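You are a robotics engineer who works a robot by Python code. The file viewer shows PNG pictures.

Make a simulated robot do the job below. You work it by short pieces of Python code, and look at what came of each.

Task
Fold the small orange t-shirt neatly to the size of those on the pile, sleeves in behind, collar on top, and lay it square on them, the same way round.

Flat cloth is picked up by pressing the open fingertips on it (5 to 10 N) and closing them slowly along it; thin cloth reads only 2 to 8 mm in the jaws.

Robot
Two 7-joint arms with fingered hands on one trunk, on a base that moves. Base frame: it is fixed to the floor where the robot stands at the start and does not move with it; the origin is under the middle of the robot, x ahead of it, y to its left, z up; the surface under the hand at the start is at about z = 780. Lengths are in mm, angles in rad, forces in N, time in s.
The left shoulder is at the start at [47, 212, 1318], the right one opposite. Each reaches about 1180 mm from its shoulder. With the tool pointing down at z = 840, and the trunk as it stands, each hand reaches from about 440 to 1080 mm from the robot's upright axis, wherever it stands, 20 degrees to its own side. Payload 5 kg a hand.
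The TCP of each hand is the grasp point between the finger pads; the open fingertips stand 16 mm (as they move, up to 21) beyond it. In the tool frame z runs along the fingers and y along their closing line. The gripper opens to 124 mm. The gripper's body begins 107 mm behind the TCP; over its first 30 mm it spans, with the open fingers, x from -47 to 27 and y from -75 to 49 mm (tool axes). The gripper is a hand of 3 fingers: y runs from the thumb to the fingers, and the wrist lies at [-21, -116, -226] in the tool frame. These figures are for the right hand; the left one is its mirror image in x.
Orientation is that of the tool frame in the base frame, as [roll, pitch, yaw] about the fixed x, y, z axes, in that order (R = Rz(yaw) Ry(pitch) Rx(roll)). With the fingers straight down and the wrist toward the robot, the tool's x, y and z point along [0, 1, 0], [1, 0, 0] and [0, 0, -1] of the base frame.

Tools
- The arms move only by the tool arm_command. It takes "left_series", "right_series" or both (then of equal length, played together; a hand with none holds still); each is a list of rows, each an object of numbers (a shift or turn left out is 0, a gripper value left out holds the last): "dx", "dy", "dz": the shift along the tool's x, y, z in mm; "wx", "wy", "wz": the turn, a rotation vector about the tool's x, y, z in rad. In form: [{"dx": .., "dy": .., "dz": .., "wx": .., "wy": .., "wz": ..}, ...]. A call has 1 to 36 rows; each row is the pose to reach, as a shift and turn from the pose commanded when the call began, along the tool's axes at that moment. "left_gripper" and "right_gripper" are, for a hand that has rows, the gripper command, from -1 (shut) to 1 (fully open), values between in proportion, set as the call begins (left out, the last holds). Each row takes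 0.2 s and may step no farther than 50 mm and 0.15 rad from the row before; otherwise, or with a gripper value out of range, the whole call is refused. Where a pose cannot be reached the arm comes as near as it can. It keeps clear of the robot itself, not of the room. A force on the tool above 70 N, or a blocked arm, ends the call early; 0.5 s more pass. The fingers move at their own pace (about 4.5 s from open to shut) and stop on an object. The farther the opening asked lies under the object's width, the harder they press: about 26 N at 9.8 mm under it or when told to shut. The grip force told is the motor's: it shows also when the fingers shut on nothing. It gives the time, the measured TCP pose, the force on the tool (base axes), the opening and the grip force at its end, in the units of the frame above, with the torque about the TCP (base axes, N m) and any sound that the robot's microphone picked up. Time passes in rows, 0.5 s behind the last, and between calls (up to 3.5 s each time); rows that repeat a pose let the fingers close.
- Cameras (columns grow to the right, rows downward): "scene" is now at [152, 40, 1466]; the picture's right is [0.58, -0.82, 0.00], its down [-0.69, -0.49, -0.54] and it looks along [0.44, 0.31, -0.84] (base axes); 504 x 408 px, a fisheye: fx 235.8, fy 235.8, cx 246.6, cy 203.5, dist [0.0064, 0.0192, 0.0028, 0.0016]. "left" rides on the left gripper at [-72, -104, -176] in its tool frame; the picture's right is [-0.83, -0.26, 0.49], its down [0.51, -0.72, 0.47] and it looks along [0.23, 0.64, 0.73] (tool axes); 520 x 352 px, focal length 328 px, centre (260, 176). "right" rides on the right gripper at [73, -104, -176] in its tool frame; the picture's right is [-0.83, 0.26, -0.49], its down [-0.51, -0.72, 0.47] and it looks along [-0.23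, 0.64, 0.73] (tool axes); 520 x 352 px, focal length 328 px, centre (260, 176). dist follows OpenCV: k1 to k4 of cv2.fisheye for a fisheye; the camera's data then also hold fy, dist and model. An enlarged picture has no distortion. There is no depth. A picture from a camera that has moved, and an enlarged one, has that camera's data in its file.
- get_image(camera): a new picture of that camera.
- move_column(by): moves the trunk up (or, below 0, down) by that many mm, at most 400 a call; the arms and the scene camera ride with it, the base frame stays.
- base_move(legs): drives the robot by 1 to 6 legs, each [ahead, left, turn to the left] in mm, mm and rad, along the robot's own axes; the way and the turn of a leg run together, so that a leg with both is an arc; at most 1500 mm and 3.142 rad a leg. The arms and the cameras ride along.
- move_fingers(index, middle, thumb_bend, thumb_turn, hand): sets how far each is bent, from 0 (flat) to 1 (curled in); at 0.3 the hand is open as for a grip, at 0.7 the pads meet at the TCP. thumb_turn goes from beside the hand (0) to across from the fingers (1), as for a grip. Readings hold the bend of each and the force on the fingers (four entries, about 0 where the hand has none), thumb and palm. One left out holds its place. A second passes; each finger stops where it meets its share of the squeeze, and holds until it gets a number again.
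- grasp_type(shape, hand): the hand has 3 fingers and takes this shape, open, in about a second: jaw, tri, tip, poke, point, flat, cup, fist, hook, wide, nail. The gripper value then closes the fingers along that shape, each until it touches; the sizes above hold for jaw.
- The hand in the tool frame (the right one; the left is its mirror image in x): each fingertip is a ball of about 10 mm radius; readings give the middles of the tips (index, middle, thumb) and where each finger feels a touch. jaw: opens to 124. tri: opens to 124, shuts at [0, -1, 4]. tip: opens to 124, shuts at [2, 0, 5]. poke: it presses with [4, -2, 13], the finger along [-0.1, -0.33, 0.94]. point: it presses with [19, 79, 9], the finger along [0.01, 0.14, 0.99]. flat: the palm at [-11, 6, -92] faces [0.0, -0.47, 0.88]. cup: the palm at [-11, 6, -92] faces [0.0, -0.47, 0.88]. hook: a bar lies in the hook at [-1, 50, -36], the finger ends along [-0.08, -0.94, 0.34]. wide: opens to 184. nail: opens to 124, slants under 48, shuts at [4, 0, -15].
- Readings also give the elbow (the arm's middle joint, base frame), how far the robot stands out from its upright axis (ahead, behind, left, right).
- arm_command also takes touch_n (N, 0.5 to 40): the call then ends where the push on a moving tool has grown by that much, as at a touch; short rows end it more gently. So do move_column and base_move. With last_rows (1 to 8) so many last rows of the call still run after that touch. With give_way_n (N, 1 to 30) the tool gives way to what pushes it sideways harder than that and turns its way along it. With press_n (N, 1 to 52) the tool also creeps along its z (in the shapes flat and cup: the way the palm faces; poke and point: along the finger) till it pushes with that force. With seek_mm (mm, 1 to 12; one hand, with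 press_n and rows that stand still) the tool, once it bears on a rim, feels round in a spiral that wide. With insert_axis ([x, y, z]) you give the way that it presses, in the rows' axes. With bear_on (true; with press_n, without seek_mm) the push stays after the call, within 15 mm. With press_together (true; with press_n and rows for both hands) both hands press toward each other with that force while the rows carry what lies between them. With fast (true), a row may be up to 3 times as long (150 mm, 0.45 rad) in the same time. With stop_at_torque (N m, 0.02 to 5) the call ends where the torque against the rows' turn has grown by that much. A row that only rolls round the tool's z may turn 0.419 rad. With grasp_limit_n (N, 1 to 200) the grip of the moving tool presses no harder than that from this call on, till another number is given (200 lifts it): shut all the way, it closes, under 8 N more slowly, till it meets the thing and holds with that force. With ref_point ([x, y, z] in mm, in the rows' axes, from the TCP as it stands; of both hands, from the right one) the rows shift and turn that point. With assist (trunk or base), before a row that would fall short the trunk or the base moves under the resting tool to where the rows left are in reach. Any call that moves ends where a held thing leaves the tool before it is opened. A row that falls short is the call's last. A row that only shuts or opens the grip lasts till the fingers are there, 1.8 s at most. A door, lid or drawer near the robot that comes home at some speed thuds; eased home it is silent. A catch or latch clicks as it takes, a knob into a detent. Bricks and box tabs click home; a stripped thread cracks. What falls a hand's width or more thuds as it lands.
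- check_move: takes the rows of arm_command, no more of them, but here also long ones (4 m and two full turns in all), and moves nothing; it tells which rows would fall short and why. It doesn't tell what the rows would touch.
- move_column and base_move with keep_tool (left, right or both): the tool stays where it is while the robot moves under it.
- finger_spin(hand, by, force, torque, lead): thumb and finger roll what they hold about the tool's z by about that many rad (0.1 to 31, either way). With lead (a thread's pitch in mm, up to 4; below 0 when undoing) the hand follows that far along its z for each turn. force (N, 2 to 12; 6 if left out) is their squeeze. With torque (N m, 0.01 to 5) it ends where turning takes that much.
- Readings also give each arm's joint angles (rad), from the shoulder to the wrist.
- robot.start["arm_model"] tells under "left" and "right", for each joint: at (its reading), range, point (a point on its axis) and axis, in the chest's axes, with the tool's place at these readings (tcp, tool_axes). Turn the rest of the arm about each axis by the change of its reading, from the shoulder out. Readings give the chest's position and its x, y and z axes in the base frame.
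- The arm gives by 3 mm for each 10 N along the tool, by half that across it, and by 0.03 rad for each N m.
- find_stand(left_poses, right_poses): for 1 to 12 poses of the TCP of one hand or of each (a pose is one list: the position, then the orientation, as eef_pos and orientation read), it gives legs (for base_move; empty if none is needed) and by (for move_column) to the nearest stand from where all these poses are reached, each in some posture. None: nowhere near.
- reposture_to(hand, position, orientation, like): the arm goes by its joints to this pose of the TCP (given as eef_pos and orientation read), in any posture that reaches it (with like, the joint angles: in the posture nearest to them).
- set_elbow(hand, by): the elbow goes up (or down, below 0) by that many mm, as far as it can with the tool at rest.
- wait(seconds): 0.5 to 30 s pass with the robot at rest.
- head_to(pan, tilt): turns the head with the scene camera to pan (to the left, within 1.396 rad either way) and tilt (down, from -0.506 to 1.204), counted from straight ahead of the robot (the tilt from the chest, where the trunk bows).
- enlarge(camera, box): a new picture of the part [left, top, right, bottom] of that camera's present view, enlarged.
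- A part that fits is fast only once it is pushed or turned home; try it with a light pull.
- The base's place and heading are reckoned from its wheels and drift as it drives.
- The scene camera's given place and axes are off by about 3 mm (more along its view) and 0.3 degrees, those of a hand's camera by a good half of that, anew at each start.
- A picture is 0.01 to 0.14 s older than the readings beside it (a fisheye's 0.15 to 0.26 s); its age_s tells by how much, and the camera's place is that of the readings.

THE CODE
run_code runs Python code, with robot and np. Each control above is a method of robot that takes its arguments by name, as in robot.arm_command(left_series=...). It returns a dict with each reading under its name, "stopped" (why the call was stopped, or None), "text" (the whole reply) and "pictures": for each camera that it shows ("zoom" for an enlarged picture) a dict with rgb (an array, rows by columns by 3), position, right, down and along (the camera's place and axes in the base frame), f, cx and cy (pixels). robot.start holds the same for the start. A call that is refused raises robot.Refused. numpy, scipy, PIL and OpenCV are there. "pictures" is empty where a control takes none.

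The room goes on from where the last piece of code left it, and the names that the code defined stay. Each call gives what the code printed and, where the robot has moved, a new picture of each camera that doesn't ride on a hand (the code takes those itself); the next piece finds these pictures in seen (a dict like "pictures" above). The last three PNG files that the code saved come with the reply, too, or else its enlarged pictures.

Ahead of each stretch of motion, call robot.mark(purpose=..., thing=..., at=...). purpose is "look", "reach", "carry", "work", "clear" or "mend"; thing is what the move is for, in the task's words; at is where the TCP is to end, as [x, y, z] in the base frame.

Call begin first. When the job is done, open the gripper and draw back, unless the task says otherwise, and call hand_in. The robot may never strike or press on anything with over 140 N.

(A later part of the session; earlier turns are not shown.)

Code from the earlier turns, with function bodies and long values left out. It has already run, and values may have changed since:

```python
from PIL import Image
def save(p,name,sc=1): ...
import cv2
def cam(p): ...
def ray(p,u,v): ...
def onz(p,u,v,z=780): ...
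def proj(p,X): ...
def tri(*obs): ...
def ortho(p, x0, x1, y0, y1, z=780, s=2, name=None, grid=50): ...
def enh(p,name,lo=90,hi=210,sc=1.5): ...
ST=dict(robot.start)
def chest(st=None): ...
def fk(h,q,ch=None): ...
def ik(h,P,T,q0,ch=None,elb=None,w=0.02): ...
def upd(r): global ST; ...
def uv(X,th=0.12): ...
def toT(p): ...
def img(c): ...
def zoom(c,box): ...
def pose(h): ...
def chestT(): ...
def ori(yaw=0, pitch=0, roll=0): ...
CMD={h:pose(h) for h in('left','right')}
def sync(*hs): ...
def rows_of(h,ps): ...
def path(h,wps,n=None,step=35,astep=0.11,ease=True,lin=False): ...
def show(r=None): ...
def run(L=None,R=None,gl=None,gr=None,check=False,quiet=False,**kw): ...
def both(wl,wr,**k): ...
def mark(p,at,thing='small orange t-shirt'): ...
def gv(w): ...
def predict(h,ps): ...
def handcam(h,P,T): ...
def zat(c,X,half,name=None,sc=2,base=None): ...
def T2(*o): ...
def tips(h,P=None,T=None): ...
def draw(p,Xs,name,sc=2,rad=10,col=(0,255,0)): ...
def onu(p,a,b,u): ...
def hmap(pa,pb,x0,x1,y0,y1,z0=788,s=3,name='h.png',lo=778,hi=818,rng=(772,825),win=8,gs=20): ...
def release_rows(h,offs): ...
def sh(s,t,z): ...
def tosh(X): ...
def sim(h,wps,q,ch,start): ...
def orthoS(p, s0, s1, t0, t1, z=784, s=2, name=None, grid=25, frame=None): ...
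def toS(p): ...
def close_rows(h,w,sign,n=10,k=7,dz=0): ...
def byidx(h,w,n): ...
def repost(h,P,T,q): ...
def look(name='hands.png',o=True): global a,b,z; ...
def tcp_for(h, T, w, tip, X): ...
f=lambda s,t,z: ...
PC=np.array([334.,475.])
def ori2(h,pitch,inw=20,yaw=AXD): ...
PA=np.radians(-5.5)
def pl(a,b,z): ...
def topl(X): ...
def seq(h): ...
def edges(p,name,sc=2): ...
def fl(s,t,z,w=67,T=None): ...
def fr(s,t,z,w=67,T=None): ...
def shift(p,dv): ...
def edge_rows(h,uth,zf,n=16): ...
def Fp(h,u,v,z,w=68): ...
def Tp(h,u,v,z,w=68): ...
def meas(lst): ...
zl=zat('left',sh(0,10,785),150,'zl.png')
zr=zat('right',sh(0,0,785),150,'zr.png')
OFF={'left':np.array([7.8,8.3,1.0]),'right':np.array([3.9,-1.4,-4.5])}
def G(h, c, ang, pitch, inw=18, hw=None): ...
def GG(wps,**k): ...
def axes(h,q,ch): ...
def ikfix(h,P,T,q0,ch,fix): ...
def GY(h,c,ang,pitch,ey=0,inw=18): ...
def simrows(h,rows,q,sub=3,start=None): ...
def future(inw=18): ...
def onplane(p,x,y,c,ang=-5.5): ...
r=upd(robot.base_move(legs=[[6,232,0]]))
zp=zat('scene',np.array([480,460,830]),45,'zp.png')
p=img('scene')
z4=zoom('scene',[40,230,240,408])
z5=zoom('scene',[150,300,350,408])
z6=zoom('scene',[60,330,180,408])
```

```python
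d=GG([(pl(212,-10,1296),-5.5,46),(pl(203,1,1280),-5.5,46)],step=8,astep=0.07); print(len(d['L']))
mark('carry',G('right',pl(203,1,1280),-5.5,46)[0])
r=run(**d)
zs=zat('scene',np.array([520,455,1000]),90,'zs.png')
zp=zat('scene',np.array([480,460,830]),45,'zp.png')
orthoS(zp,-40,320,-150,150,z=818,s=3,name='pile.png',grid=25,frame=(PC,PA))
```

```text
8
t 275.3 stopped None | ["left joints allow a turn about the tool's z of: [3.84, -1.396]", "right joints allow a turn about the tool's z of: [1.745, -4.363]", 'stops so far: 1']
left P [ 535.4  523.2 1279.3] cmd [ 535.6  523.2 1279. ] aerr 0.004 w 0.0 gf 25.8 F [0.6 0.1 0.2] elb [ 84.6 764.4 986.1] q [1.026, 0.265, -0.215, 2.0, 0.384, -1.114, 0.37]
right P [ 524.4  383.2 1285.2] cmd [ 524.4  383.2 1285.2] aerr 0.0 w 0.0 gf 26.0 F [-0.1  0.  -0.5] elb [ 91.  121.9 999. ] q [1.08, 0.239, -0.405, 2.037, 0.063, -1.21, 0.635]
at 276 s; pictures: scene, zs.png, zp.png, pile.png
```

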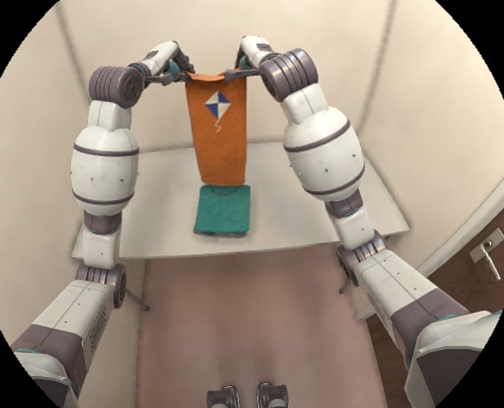

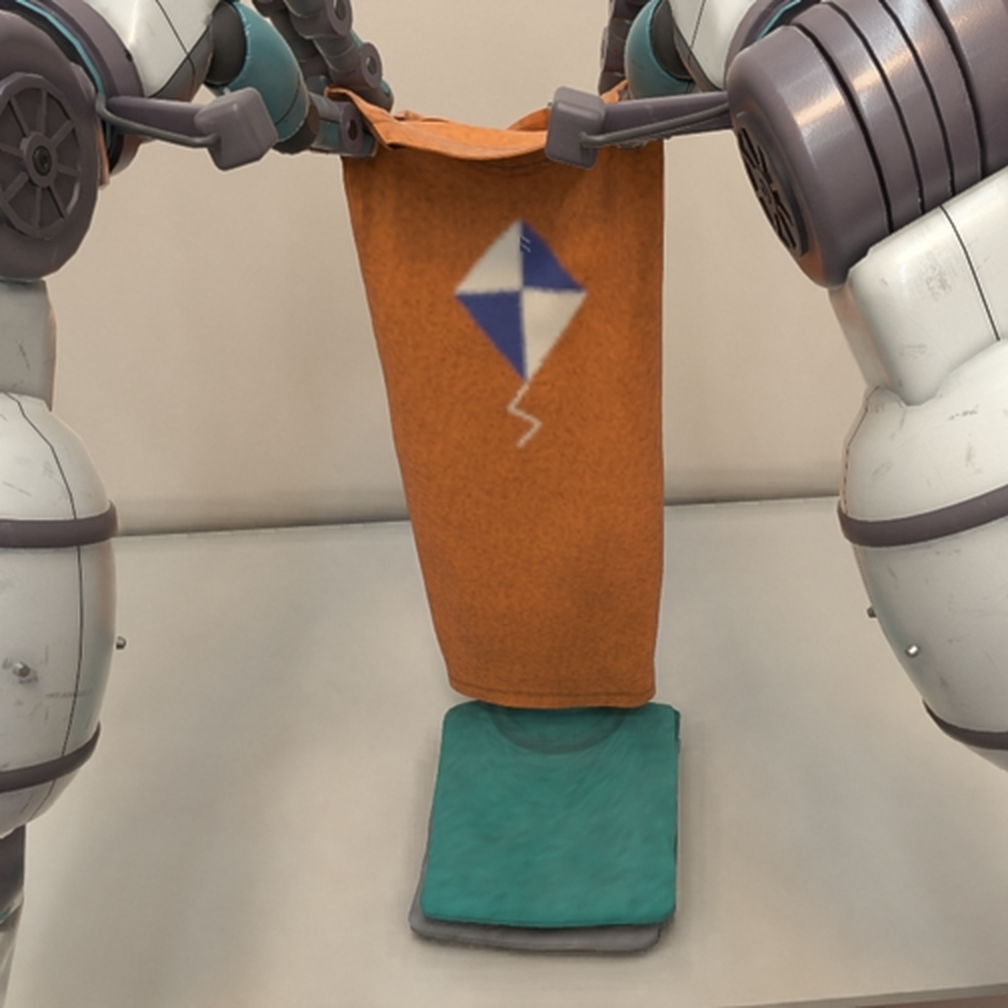

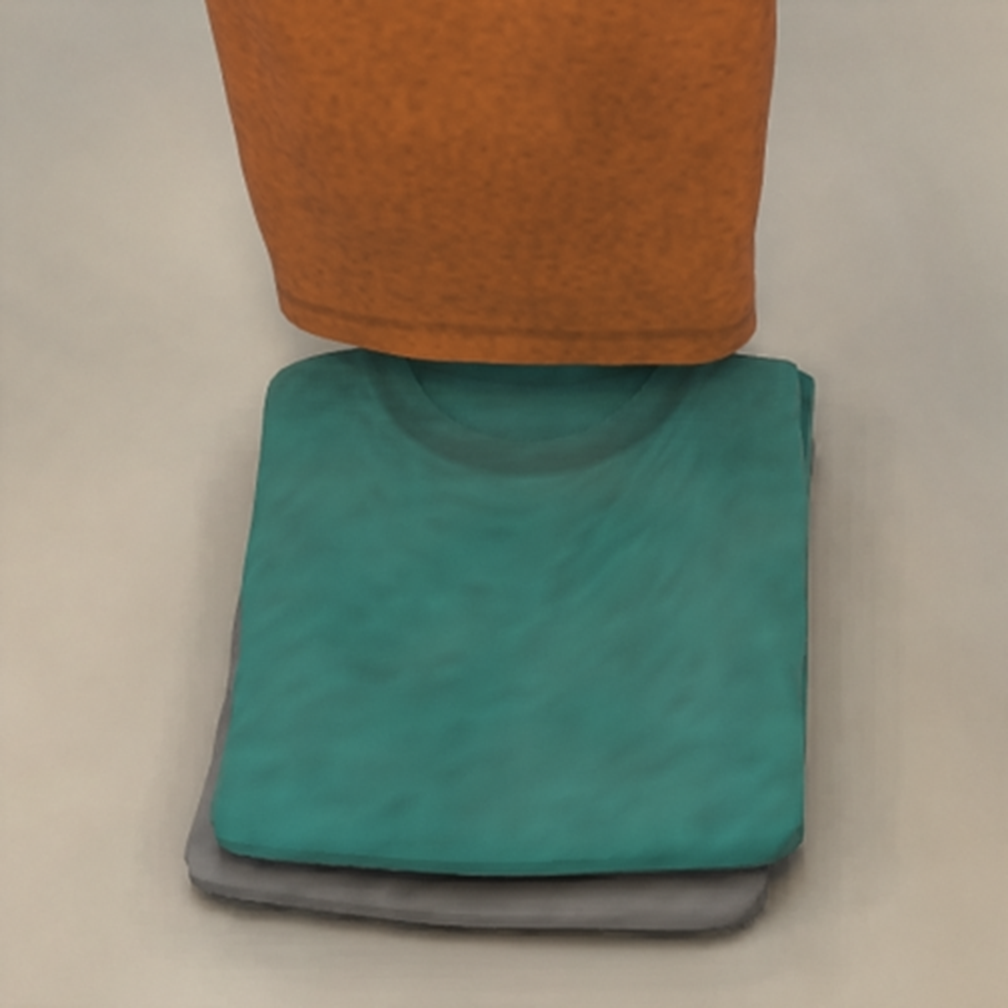

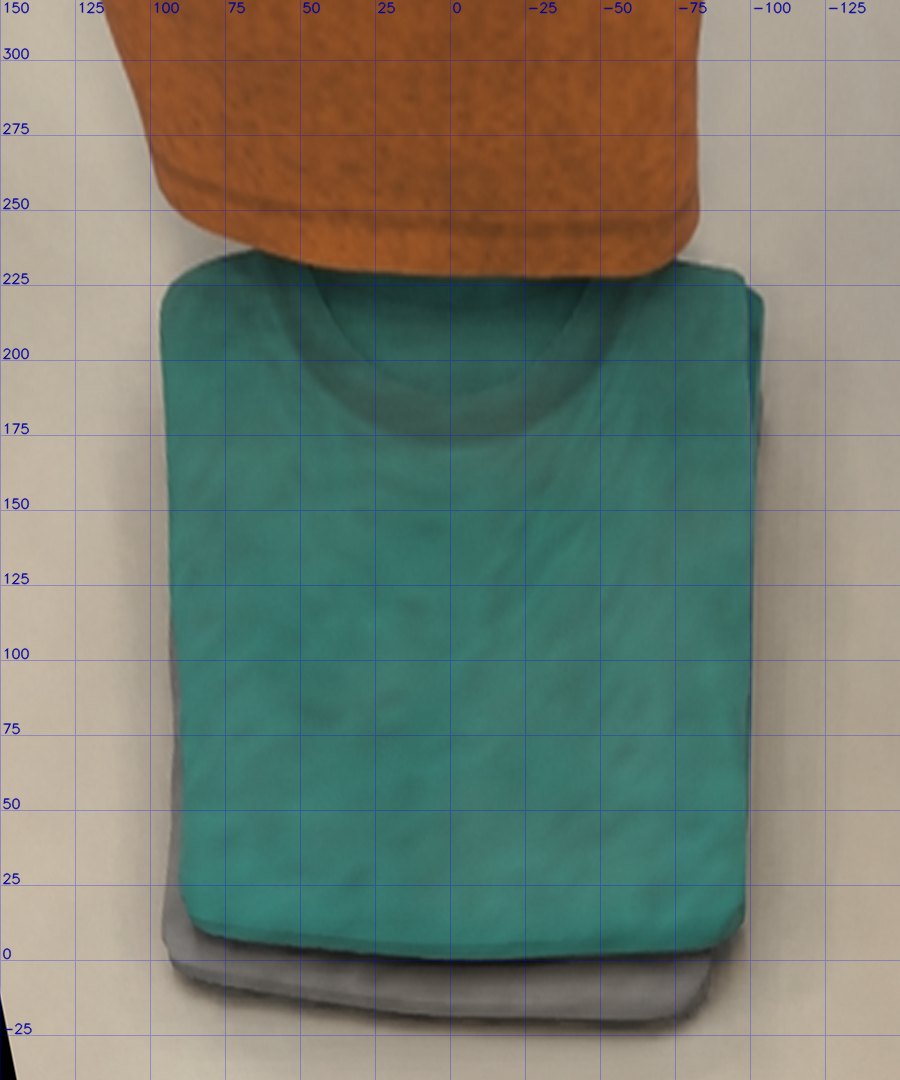

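```python
def edges_strip(p,a0,zs_):
    # left/right edges of the orange strip on the plane a=a0
    out=[]
    for z_ in zs_:
        bs=np.arange(-140,140,0.5); X=np.array([pl(a0,b_,z_) for b_ in bs]); uv=proj(p,X)
        c=cv2.remap(p['rgb'].astype(np.float32),uv[:,0][None].astype(np.float32),uv[:,1][None].astype(np.float32),cv2.INTER_LINEAR)[0]
        m=(c[:,0]>1.45*c[:,1])&(c[:,0]>2.0*c[:,2])
        if m.any(): print(z_,bs[m].max(),bs[m].min(),'mid',(bs[m].max()+bs[m].min())/2,'w',bs[m].max()-bs[m].min())
zs=zat('scene',np.array([520,455,1000]),90)
edges_strip(zs,222,[1240,1200,1150,1100,1050,1000,950,900,860])
```

```text
1240 91.5 -88.5 mid 1.5 w 180.0
1200 91.5 -88.0 mid 1.75 w 179.5
1150 91.5 -87.5 mid 2.0 w 179.0
1100 91.0 -87.5 mid 1.75 w 178.5
1050 91.5 -89.0 mid 1.25 w 180.5
1000 91.0 -89.0 mid 1.0 w 180.0
950 90.0 -87.0 mid 1.5 w 177.0
900 88.5 -83.0 mid 2.75 w 171.5
860 86.0 -81.5 mid 2.25 w 167.5
at 276 s; pictures: 606_zoom.png
```

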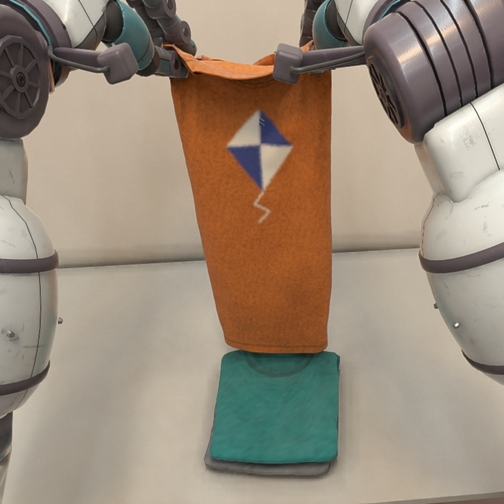

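```python
B0=-2.5
d=GG([(pl(202,B0,1270),-5.5,46),(pl(187,B0,1261),-5.5,45.5),(pl(165,B0,1241),-5.5,44),(pl(125,B0,1199),-5.5,40)],step=9,astep=0.07); print(len(d['L']))
mark('work',G('right',pl(-30,B0,1035),-5.5,22)[0])
r=run(**d)
def view(z_=818):
    global zs,zp
    zs=zat('scene',np.array([480,455,960]),90,'zs.png')
    zp=zat('scene',np.array([460,460,830]),48,'zp.png')
    orthoS(zp,-50,320,-150,150,z=z_,s=3,name='pile.png',grid=25,frame=(PC,PA))
view()
```

```text
14
t 279.5 stopped None | ["left joints allow a turn about the tool's z of: [4.014, -1.396]", "right joints allow a turn about the tool's z of: [1.571, -5.236]", 'stops so far: 1']
left P [ 457.1  527.3 1198.3] cmd [ 457.6  527.2 1198. ] aerr 0.003 w 0.0 gf 25.7 F [0.5 0.4 0. ] elb [ 13.4 783.  934. ] q [0.836, 0.304, -0.202, 2.185, 0.37, -1.196, 0.415]
right P [ 447.7  387.2 1203.5] cmd [ 447.1  387.  1203.5] aerr 0.003 w 0.0 gf 26.0 F [ 0.2 -0.1 -0.2] elb [ 28.3 112.3 944.9] q [0.902, 0.264, -0.422, 2.211, 0.026, -1.309, 0.675]
at 280 s; pictures: scene, zs.png, zp.png, pile.png
```

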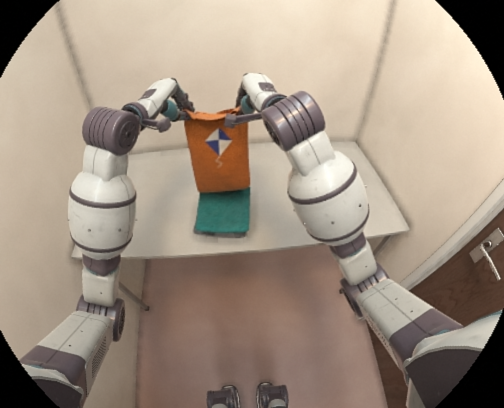

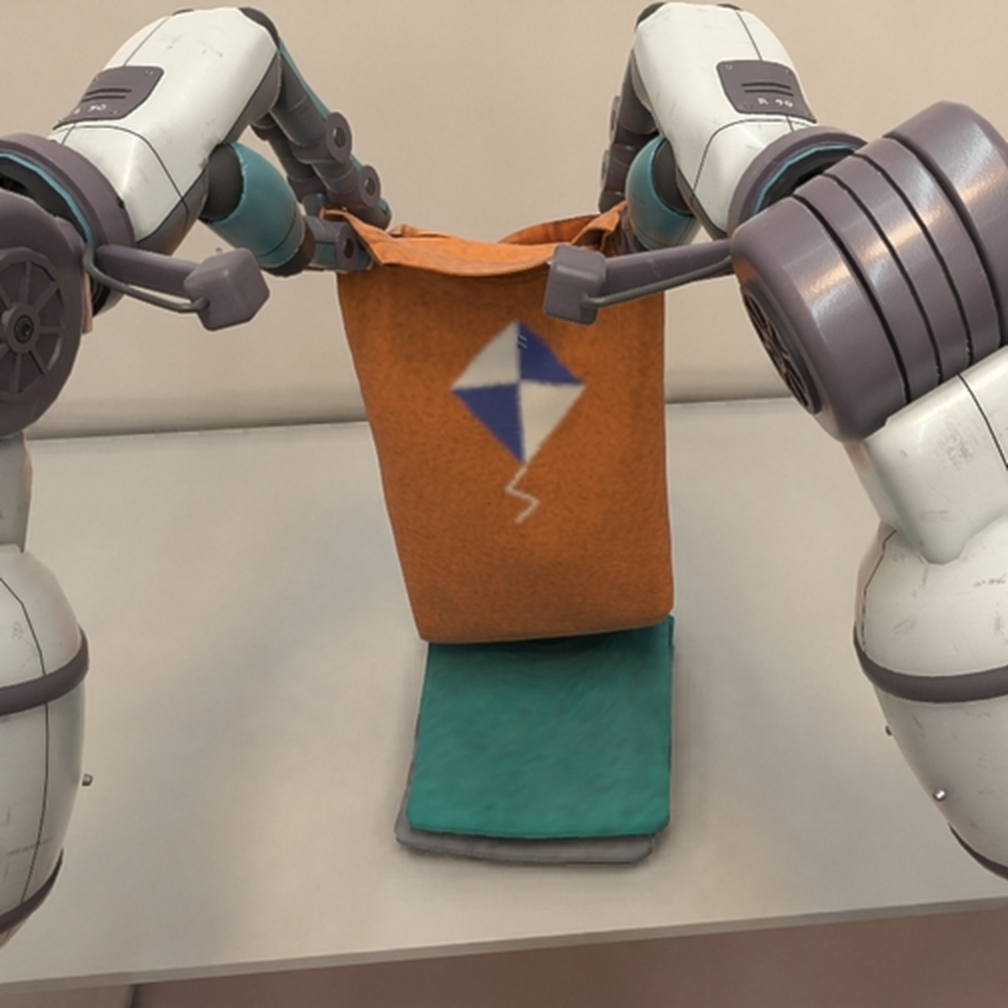

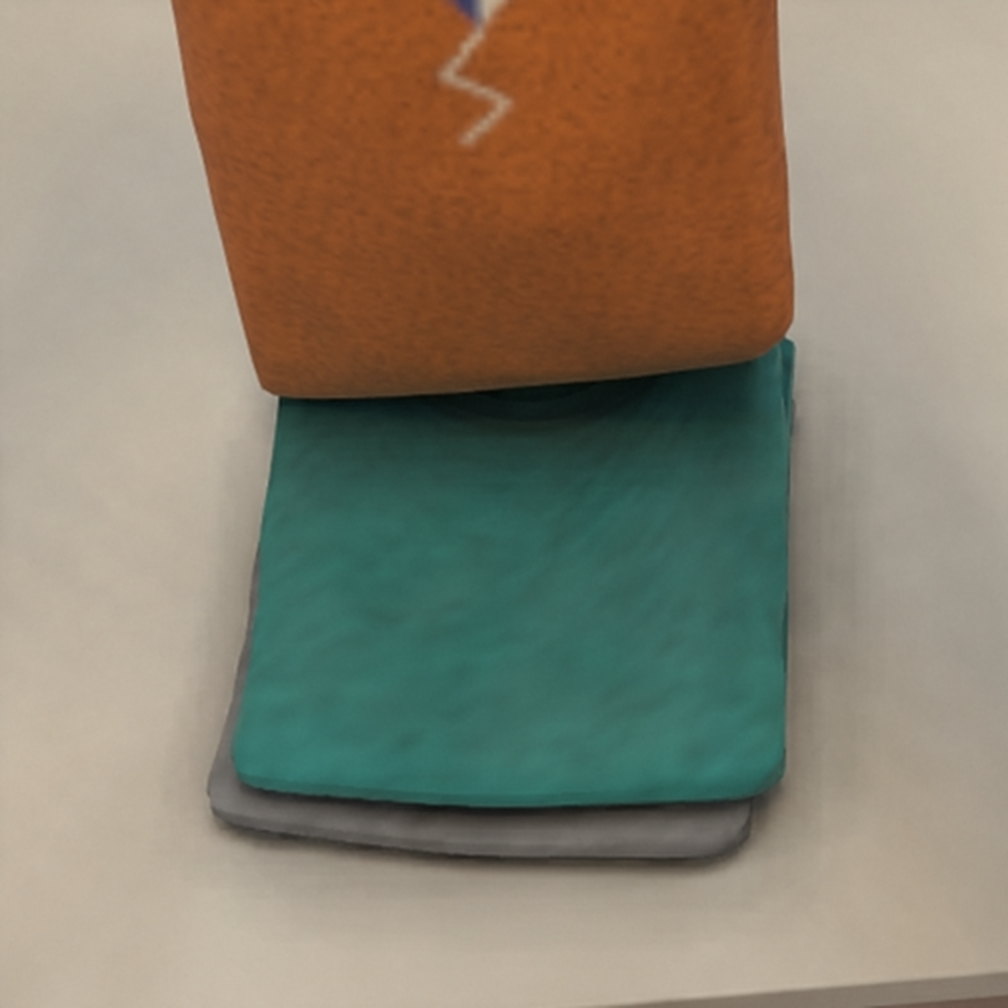

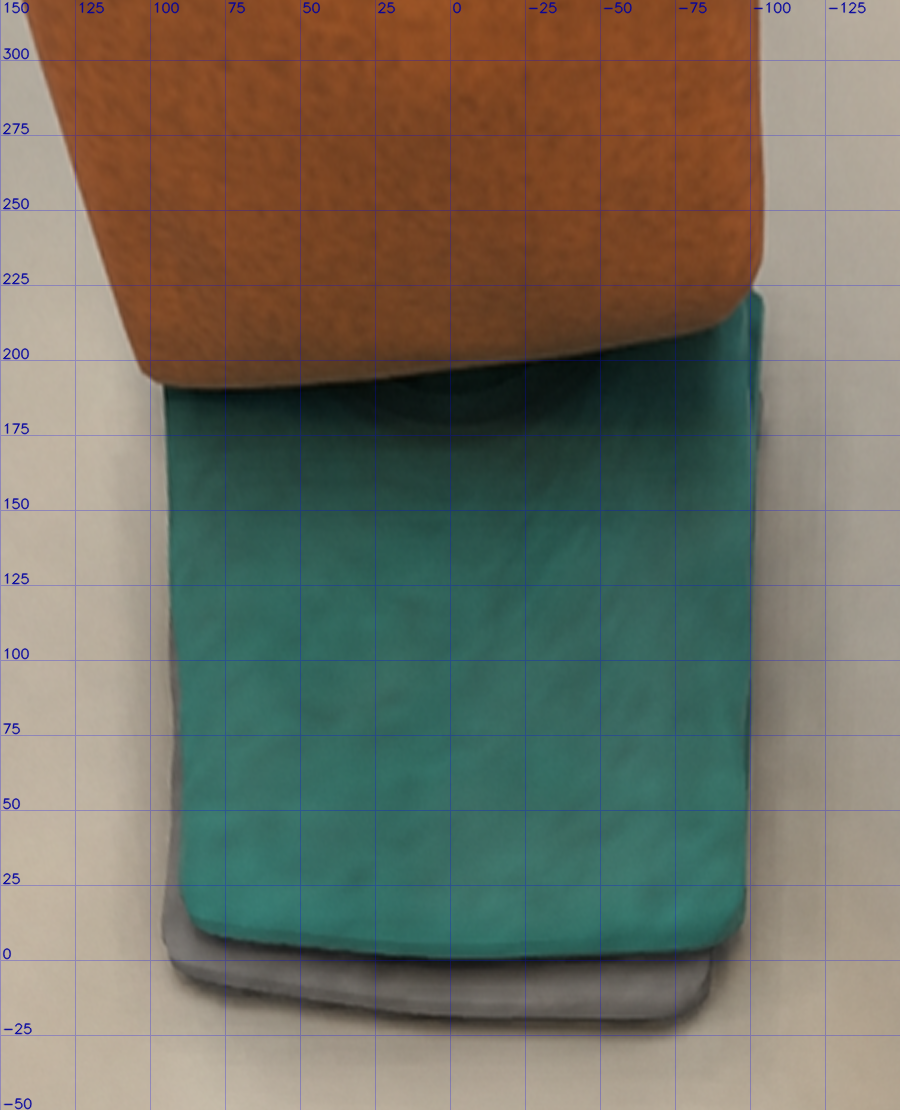

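```python
aL=shift(img('left'),OFF['left']); bR=shift(img('right'),OFF['right'])
Image.fromarray(np.concatenate([aL['rgb'],bR['rgb']],1).astype(np.uint8)).resize((2080,704)).save('hands.png')
for nm,(x,y),zz in [('kite top',(517,320),1199-58),('kite bottom',(521,463),1199-155),('tail',(518,521),1199-201)]:
    print(nm,topl(onz(zs,x/2,y/2,zz)).round())
for hh in (30,50,70):
    print(hh,[topl(onz(zp,x/2,y/2,818+hh)).round() for x,y in((262,388),(520,386),(793,325))])
```

```text
kite top [ 130.  -11. 1141.]
kite bottom [ 128.   -5. 1044.]
tail [127.   1. 998.]
30 [array([166.,  94., 848.]), array([167.,  -2., 848.]), array([ 199., -104.,  848.])]
50 [array([147.,  88., 868.]), array([148.,  -5., 868.]), array([ 179., -103.,  868.])]
70 [array([127.,  82., 888.]), array([128.,  -7., 888.]), array([ 158., -103.,  888.])]
at 280 s; pictures: none, as the robot has not moved
```

```python
d=GG([(pl(50,B0+1,1124),-5.5,32),(pl(-32,B0+1,1043),-5.5,22)],step=14,astep=0.07); print(len(d['L']))
predict('left',d['L']); predict('right',d['R'])
r=run(**d)
view(826)
```

```text
17
left 0 [ 450.8  528.  1191.1] [0.82, 0.31, -0.2, 2.2, 0.37, -1.2, 0.42] 0.0 elb [  7.  783.8 930.4]
left 4 [ 415.9  531.9 1155.9] [0.74, 0.32, -0.19, 2.26, 0.38, -1.25, 0.44] 0.0 elb [-25.3 792.7 914.3]
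left 8 [ 374.5  536.2 1114.5] [0.64, 0.34, -0.18, 2.33, 0.38, -1.3, 0.46] 0.0 elb [-66.1 802.6 898.4]
left 12 [ 333.9  540.2 1074.1] [0.55, 0.36, -0.17, 2.39, 0.39, -1.34, 0.48] 0.0 elb [-106.7  811.8  886.8]
left 16 [ 301.4  543.2 1042. ] [0.47, 0.37, -0.17, 2.43, 0.39, -1.36, 0.5] 0.0 elb [-141.   818.6  880. ]
right 0 [ 440.2  387.8 1196.6] [0.89, 0.26, -0.42, 2.23, 0.03, -1.32, 0.68] 0.0 elb [ 22.7 112.3 941. ]
right 4 [ 405.4  391.7 1161.4] [0.82, 0.27, -0.44, 2.29, 0.02, -1.38, 0.7] 0.0 elb [ -5.3 110.8 922.6]
right 8 [ 364.  396. 1120.] [0.73, 0.28, -0.45, 2.36, 0.0, -1.43, 0.72] 0.0 elb [-41.  109.  903.1]
right 12 [ 323.4  400.  1079.6] [0.65, 0.28, -0.47, 2.41, -0.01, -1.48, 0.74] 0.0 elb [-77.4 107.3 887.2]
right 16 [ 290.9  403.  1047.5] [0.58, 0.29, -0.49, 2.45, -0.01, -1.51, 0.76] 0.0 elb [-108.6  105.3  876.4]
t 284.3 stopped None | ["left joints allow a turn about the tool's z of: [4.363, -1.222]", "right joints allow a turn about the tool's z of: [1.222, -5.585]", 'stops so far: 1']
left P [ 301.5  543.7 1042.5] cmd [ 301.4  543.2 1042. ] aerr 0.003 w 0.0 gf 25.8 F [0.2 0.1 0.6] elb [-141.5  819.4  881. ] q [0.469, 0.375, -0.171, 2.431, 0.386, -1.361, 0.503]
right P [ 290.8  403.4 1047.4] cmd [ 290.9  403.  1047.5] aerr 0.001 w 0.0 gf 26.3 F [ 0.1  0.2 -0.2] elb [-108.4  105.5  876.9] q [0.576, 0.29, -0.49, 2.445, -0.014, -1.511, 0.764]
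at 285 s; pictures: scene, zs.png, zp.png, pile.png
```

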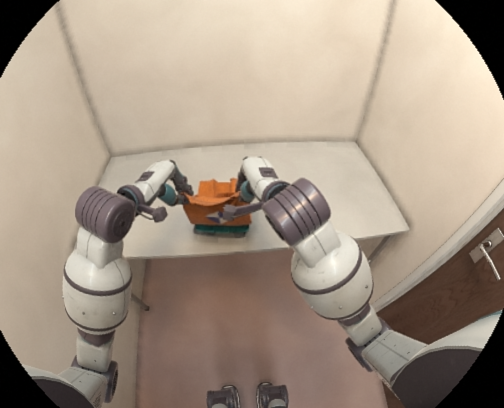

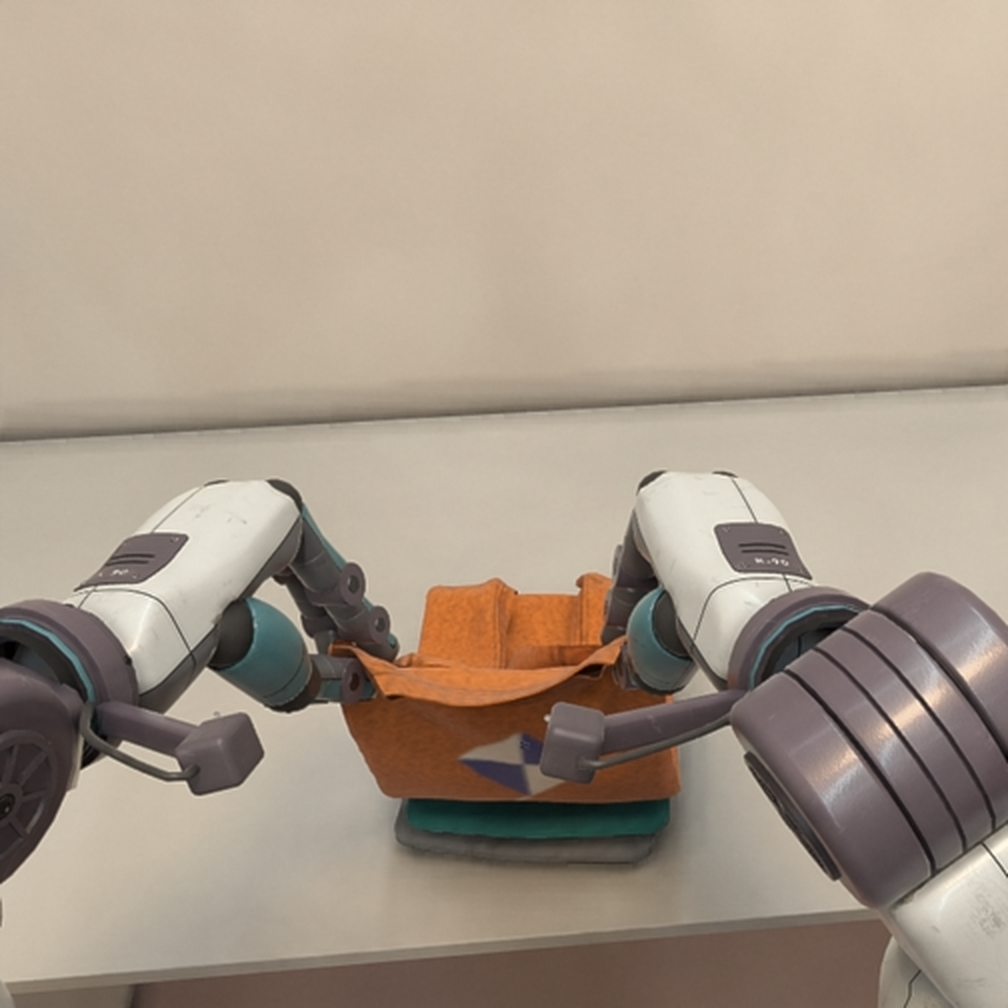

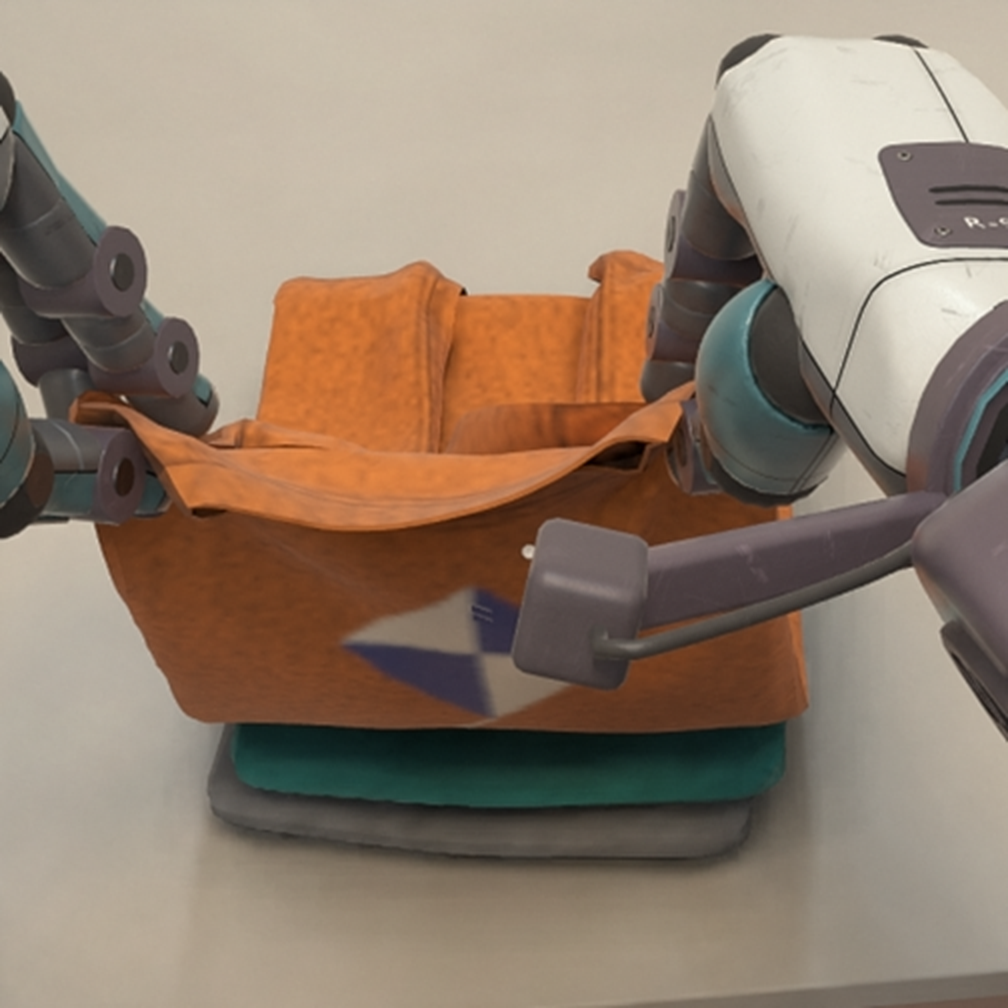

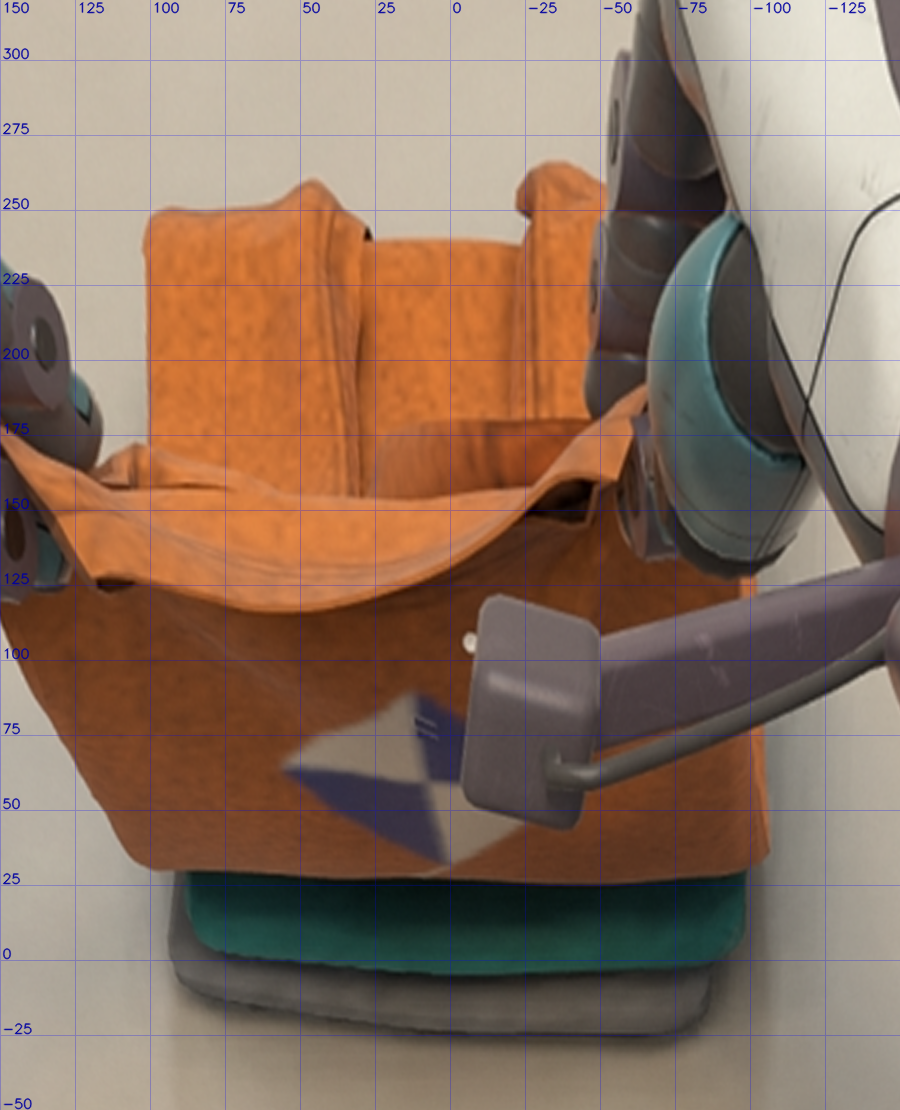

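```python
z1=zat('scene',pl(235,15,828),24,'z1.png')
aL=shift(img('left'),OFF['left']); bR=shift(img('right'),OFF['right'])
Image.fromarray(np.concatenate([aL['rgb'],bR['rgb']],1).astype(np.uint8)).resize((2080,704)).save('hands.png')
```

```text
at 285 s; pictures: z1.png
```

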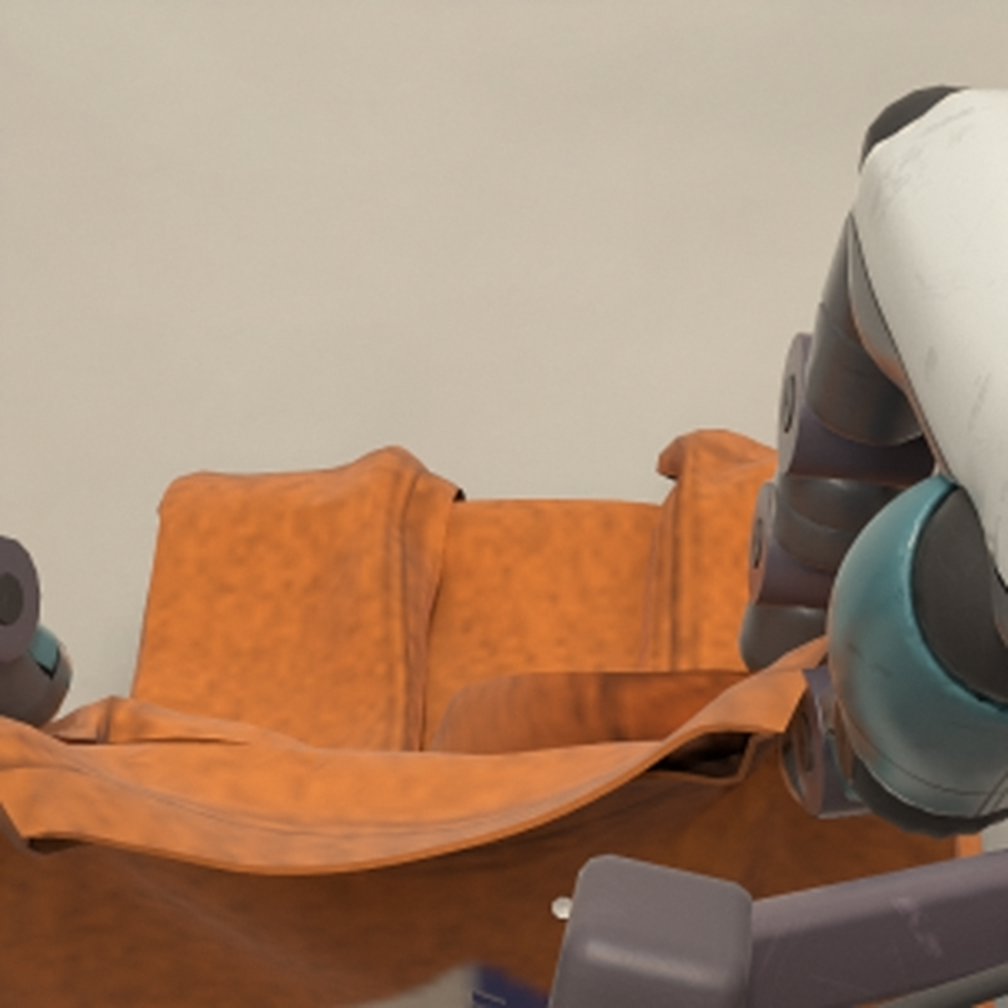

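```python
ch=chestT()
for pit in (5,-3):
    F=[(pl(-34,B0+1,1075),-5.5,(22+pit)/2),(pl(-34,B0+1,1100),-5.5,pit),(pl(-34,B0+1,1135),-5.5,pit)]
    for h in('left','right'):
        sim(h,[G(h,*w) for w in F],np.array(ST[h+'_joint angles']),ch,CMD[h])
    run(L=[G('left',*w) for w in F],R=[G('right',*w) for w in F],check=True)
# model: heavy elastica with a stuck or sliding end
from scipy.optimize import minimize
def catenary_D(ag,zg,mu,L=452,z0=822):
    h=zg-z0; best=None
    for l in np.arange(5,300,0.5):
        c=mu*l; s=L-l
        hh=np.hypot(s,c)-c
        if hh<=h: return ag+c*np.arcsinh(s/c)+l
for zg in (1043,1060,1080,1100,1120,1140):
    print(zg,[round(catenary_D(-29,zg,mu)) for mu in (0.2,0.4,0.8,1.5)])
```

```text
left [ 299.  543. 1074.] [0.63, 0.37, -0.18, 2.41, 0.49, -1.63, 0.57] 0.0 0.0 elb [-71. 816. 902.] wr [ 148.  648. 1249.]
left [ 299.  543. 1099.] [0.78, 0.35, -0.18, 2.36, 0.59, -1.85, 0.64] 0.0 0.0 elb [-11. 806. 927.] wr [ 175.  646. 1296.]
left [ 299.  543. 1134.] [0.86, 0.34, -0.18, 2.36, 0.62, -1.92, 0.67] 0.0 0.0 elb [ 20. 800. 946.] wr [ 175.  646. 1331.]
right [ 289.  403. 1080.] [0.71, 0.23, -0.44, 2.43, 0.13, -1.77, 0.76] 0.0 0.0 elb [-47. 132. 894.] wr [ 120.  329. 1255.]
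right [ 289.  403. 1104.] [0.82, 0.16, -0.38, 2.38, 0.24, -1.98, 0.77] 0.0 0.0 elb [  3. 160. 917.] wr [ 147.  326. 1301.]
right [ 289.  403. 1140.] [0.96, 0.27, -0.45, 2.38, 0.39, -2.01, 0.94] 0.0 0.0 elb [ 49. 110. 962.] wr [ 147.  326. 1336.]
every row is in reach
left fingertips at the last pose, as now bent (base frame): [[238.0, 564.0, 1132.0], [238.0, 588.0, 1125.0], [221.0, 573.0, 1130.0]]
right fingertips at the last pose, as now bent (base frame): [[248.0, 443.0, 1136.0], [245.0, 419.0, 1129.0], [230.0, 434.0, 1133.0]]
left [ 299.  543. 1074.] [0.68, 0.37, -0.18, 2.39, 0.53, -1.71, 0.6] 0.0 0.0 elb [-53. 813. 908.] wr [ 160.  647. 1260.]
left [ 299.  543. 1099.] [0.85, 0.33, -0.19, 2.29, 0.65, -1.98, 0.68] 0.0 0.0 elb [ 17. 795. 941.] wr [ 204.  643. 1313.]
left [ 299.  543. 1134.] [0.94, 0.37, -0.22, 2.29, 0.73, -2.01, 0.76] 0.0 0.0 elb [ 45. 813. 970.] wr [ 204.  643. 1348.]
right [ 289.  403. 1080.] [0.74, 0.21, -0.42, 2.41, 0.17, -1.84, 0.76] 0.0 0.0 elb [-33. 141. 900.] wr [ 132.  328. 1265.]
right [ 289.  403. 1104.] [0.96, 0.31, -0.47, 2.31, 0.5, -2.01, 1.01] 0.0 0.0 elb [ 43.  93. 964.] wr [ 176.  324. 1318.]
right [ 289.  403. 1140.] [1.09, 0.39, -0.53, 2.31, 0.64, -2.01, 1.15] 0.0 0.0 elb [  78.   57. 1013.] wr [ 176.  324. 1353.]
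every row is in reach
left fingertips at the last pose, as now bent (base frame): [[238.0, 564.0, 1132.0], [236.0, 588.0, 1125.0], [221.0, 573.0, 1131.0]]
right fingertips at the last pose, as now bent (base frame): [[247.0, 443.0, 1135.0], [244.0, 419.0, 1129.0], [230.0, 434.0, 1135.0]]
1043 [267, 287, 306, 319]
1060 [250, 271, 290, 305]
1080 [228, 250, 271, 287]
1100 [207, 229, 249, 266]
1120 [184, 206, 227, 244]
1140 [160, 182, 203, 220]
at 285 s; pictures: scene
```

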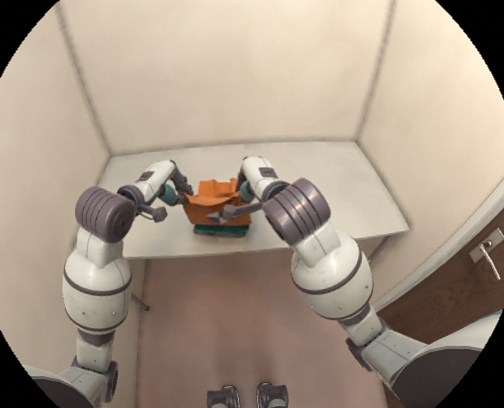

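```python
d=GG([(pl(-36,B0+1,1068),-5.5,13),(pl(-38,B0+1,1092),-5.5,4)],step=8,astep=0.05); print(len(d['L']))
mark('mend',G('right',pl(-38,B0,1110),-5.5,4)[0])
r=run(**d)
def hv():
    global aL,bR,zl,zr
    zl=shift(zat('left',pl(200,0,825),110,'zl.png'),OFF['left']); zr=shift(zat('right',pl(200,0,825),110,'zr.png'),OFF['right'])
hv()
zp=zat('scene',np.array([460,460,830]),48,'zp.png')
```

```text
8
t 287.0 stopped None | ["left joints allow a turn about the tool's z of: [4.189, -1.745]", "right joints allow a turn about the tool's z of: [0.175, -4.538]", 'stops so far: 1']
left P [ 295.5  543.8 1091. ] cmd [ 295.4  543.8 1091. ] aerr 0.005 w 0.0 gf 25.6 F [ 0.3 -0.   0. ] elb [-16.4 829.7 935.9] q [0.775, 0.408, -0.216, 2.36, 0.623, -1.817, 0.695]
right P [ 285.2  404.  1096.4] cmd [ 284.9  403.6 1096.5] aerr 0.004 w 0.0 gf 26.2 F [ 0.5  0.2 -0.3] elb [  8. 125. 928.] q [0.845, 0.237, -0.435, 2.379, 0.305, -1.955, 0.867]
at 288 s; pictures: scene, zl.png, zr.png, zp.png
```

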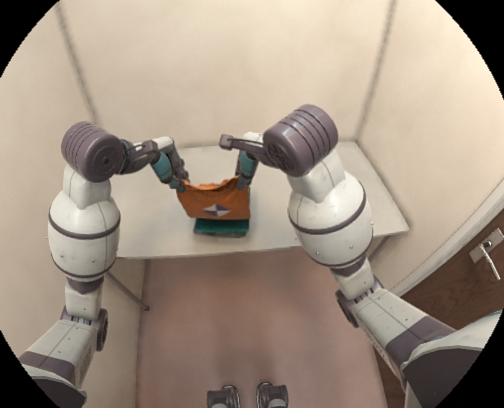

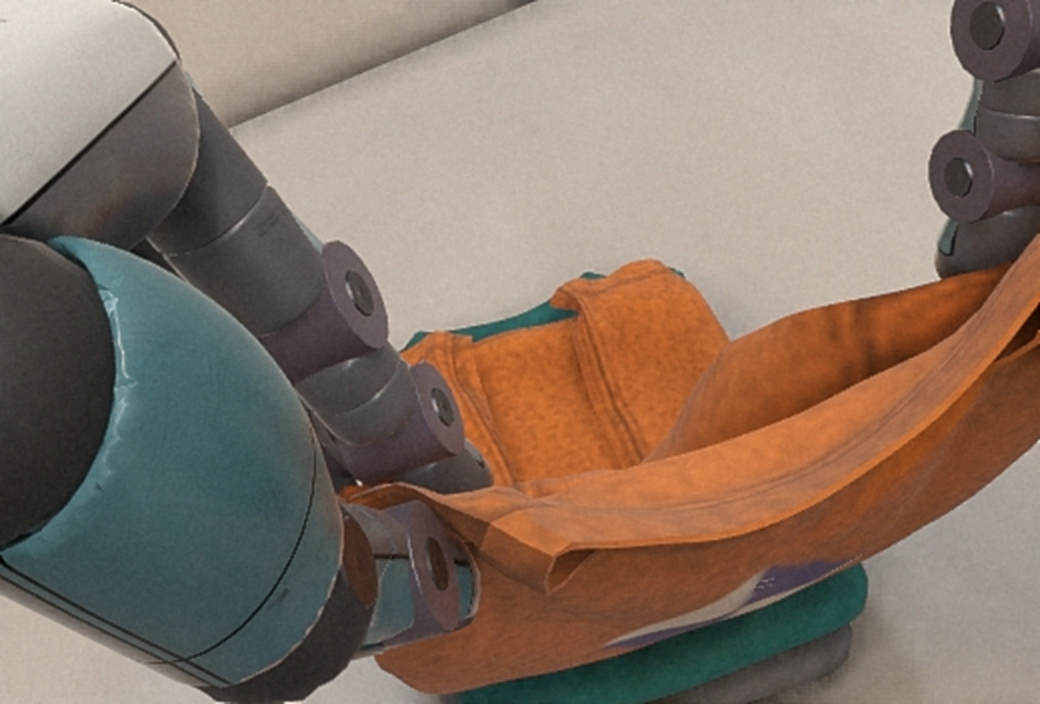

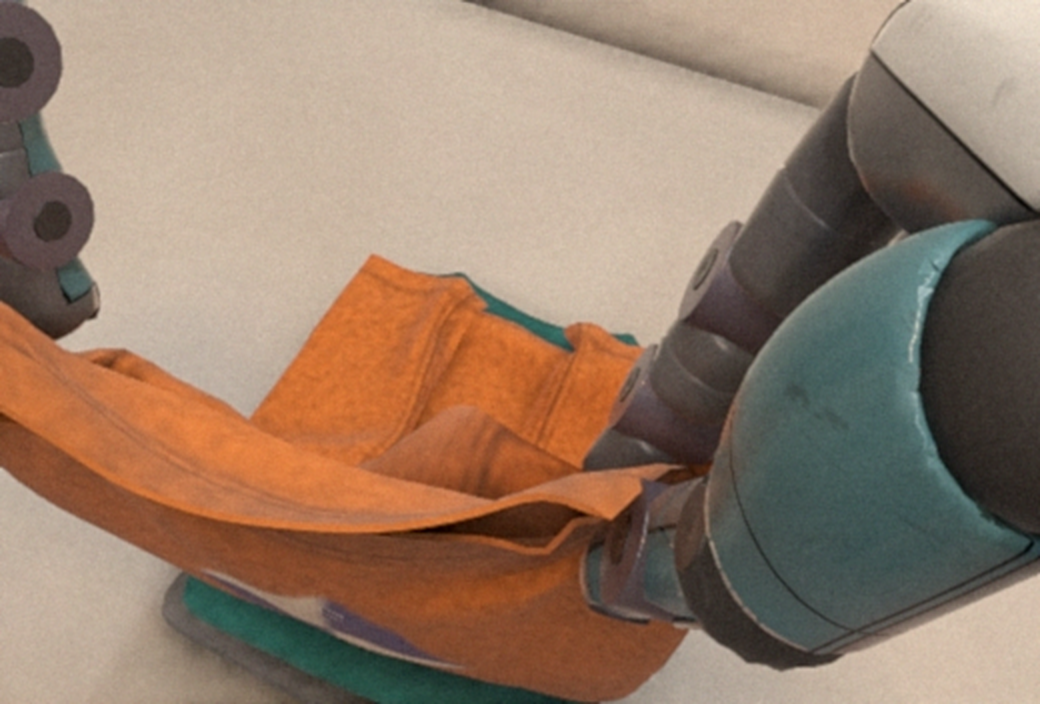

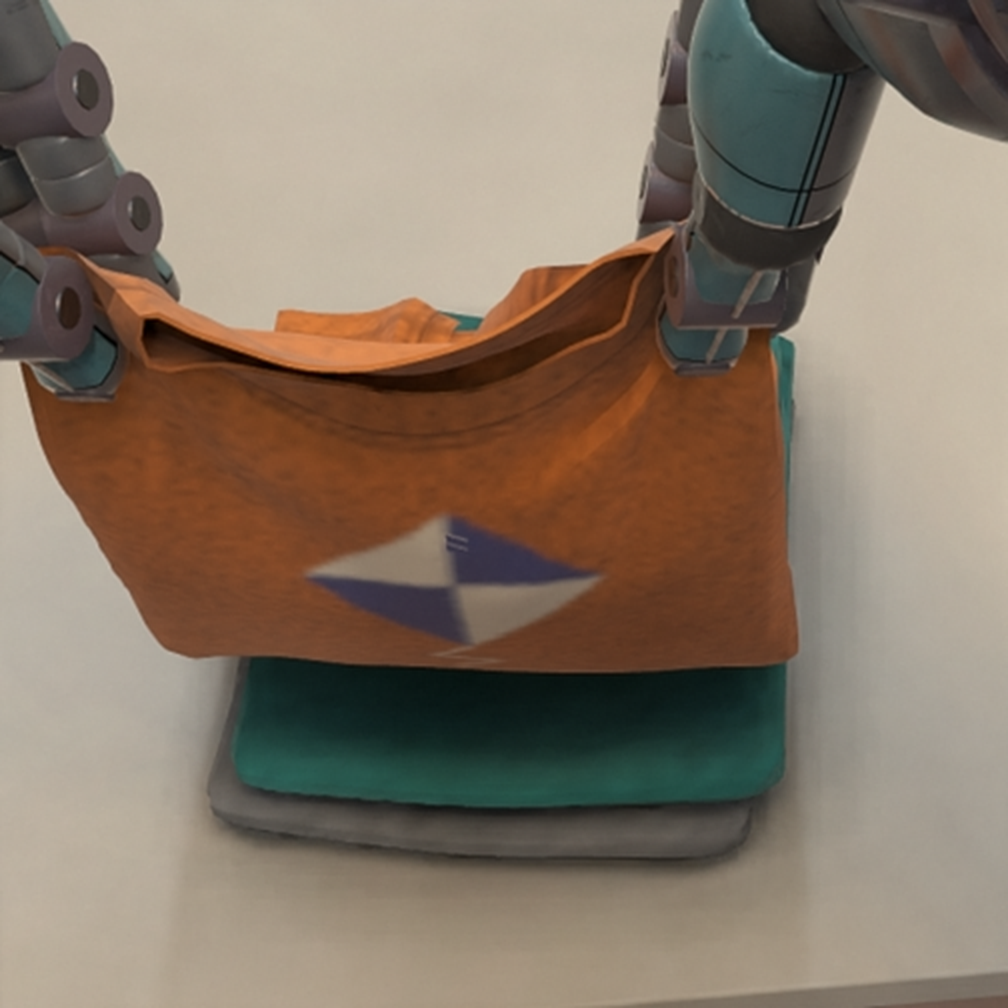

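```python
def hv2(z_=824):
    global zl,zr
    zl=shift(zat('left',pl(205,-10,825),42),OFF['left']); zr=shift(zat('right',pl(205,20,825),42),OFF['right'])
    A=orthoS(zl,130,280,-125,125,z=z_,s=4,name='a.png',grid=25,frame=(PC,PA)); B=orthoS(zr,130,280,-125,125,z=z_,s=4,name='b.png',grid=25,frame=(PC,PA))
    Image.fromarray(np.concatenate([np.array(Image.open('a.png')),np.array(Image.open('b.png'))],0)).save('ab.png')
    import os; os.remove('a.png'); os.remove('b.png')
    save(zl,'zl.png',2); save(zr,'zr.png',2)
hv2()
```

```text
at 288 s; pictures: ab.png, zl.png, zr.png
```

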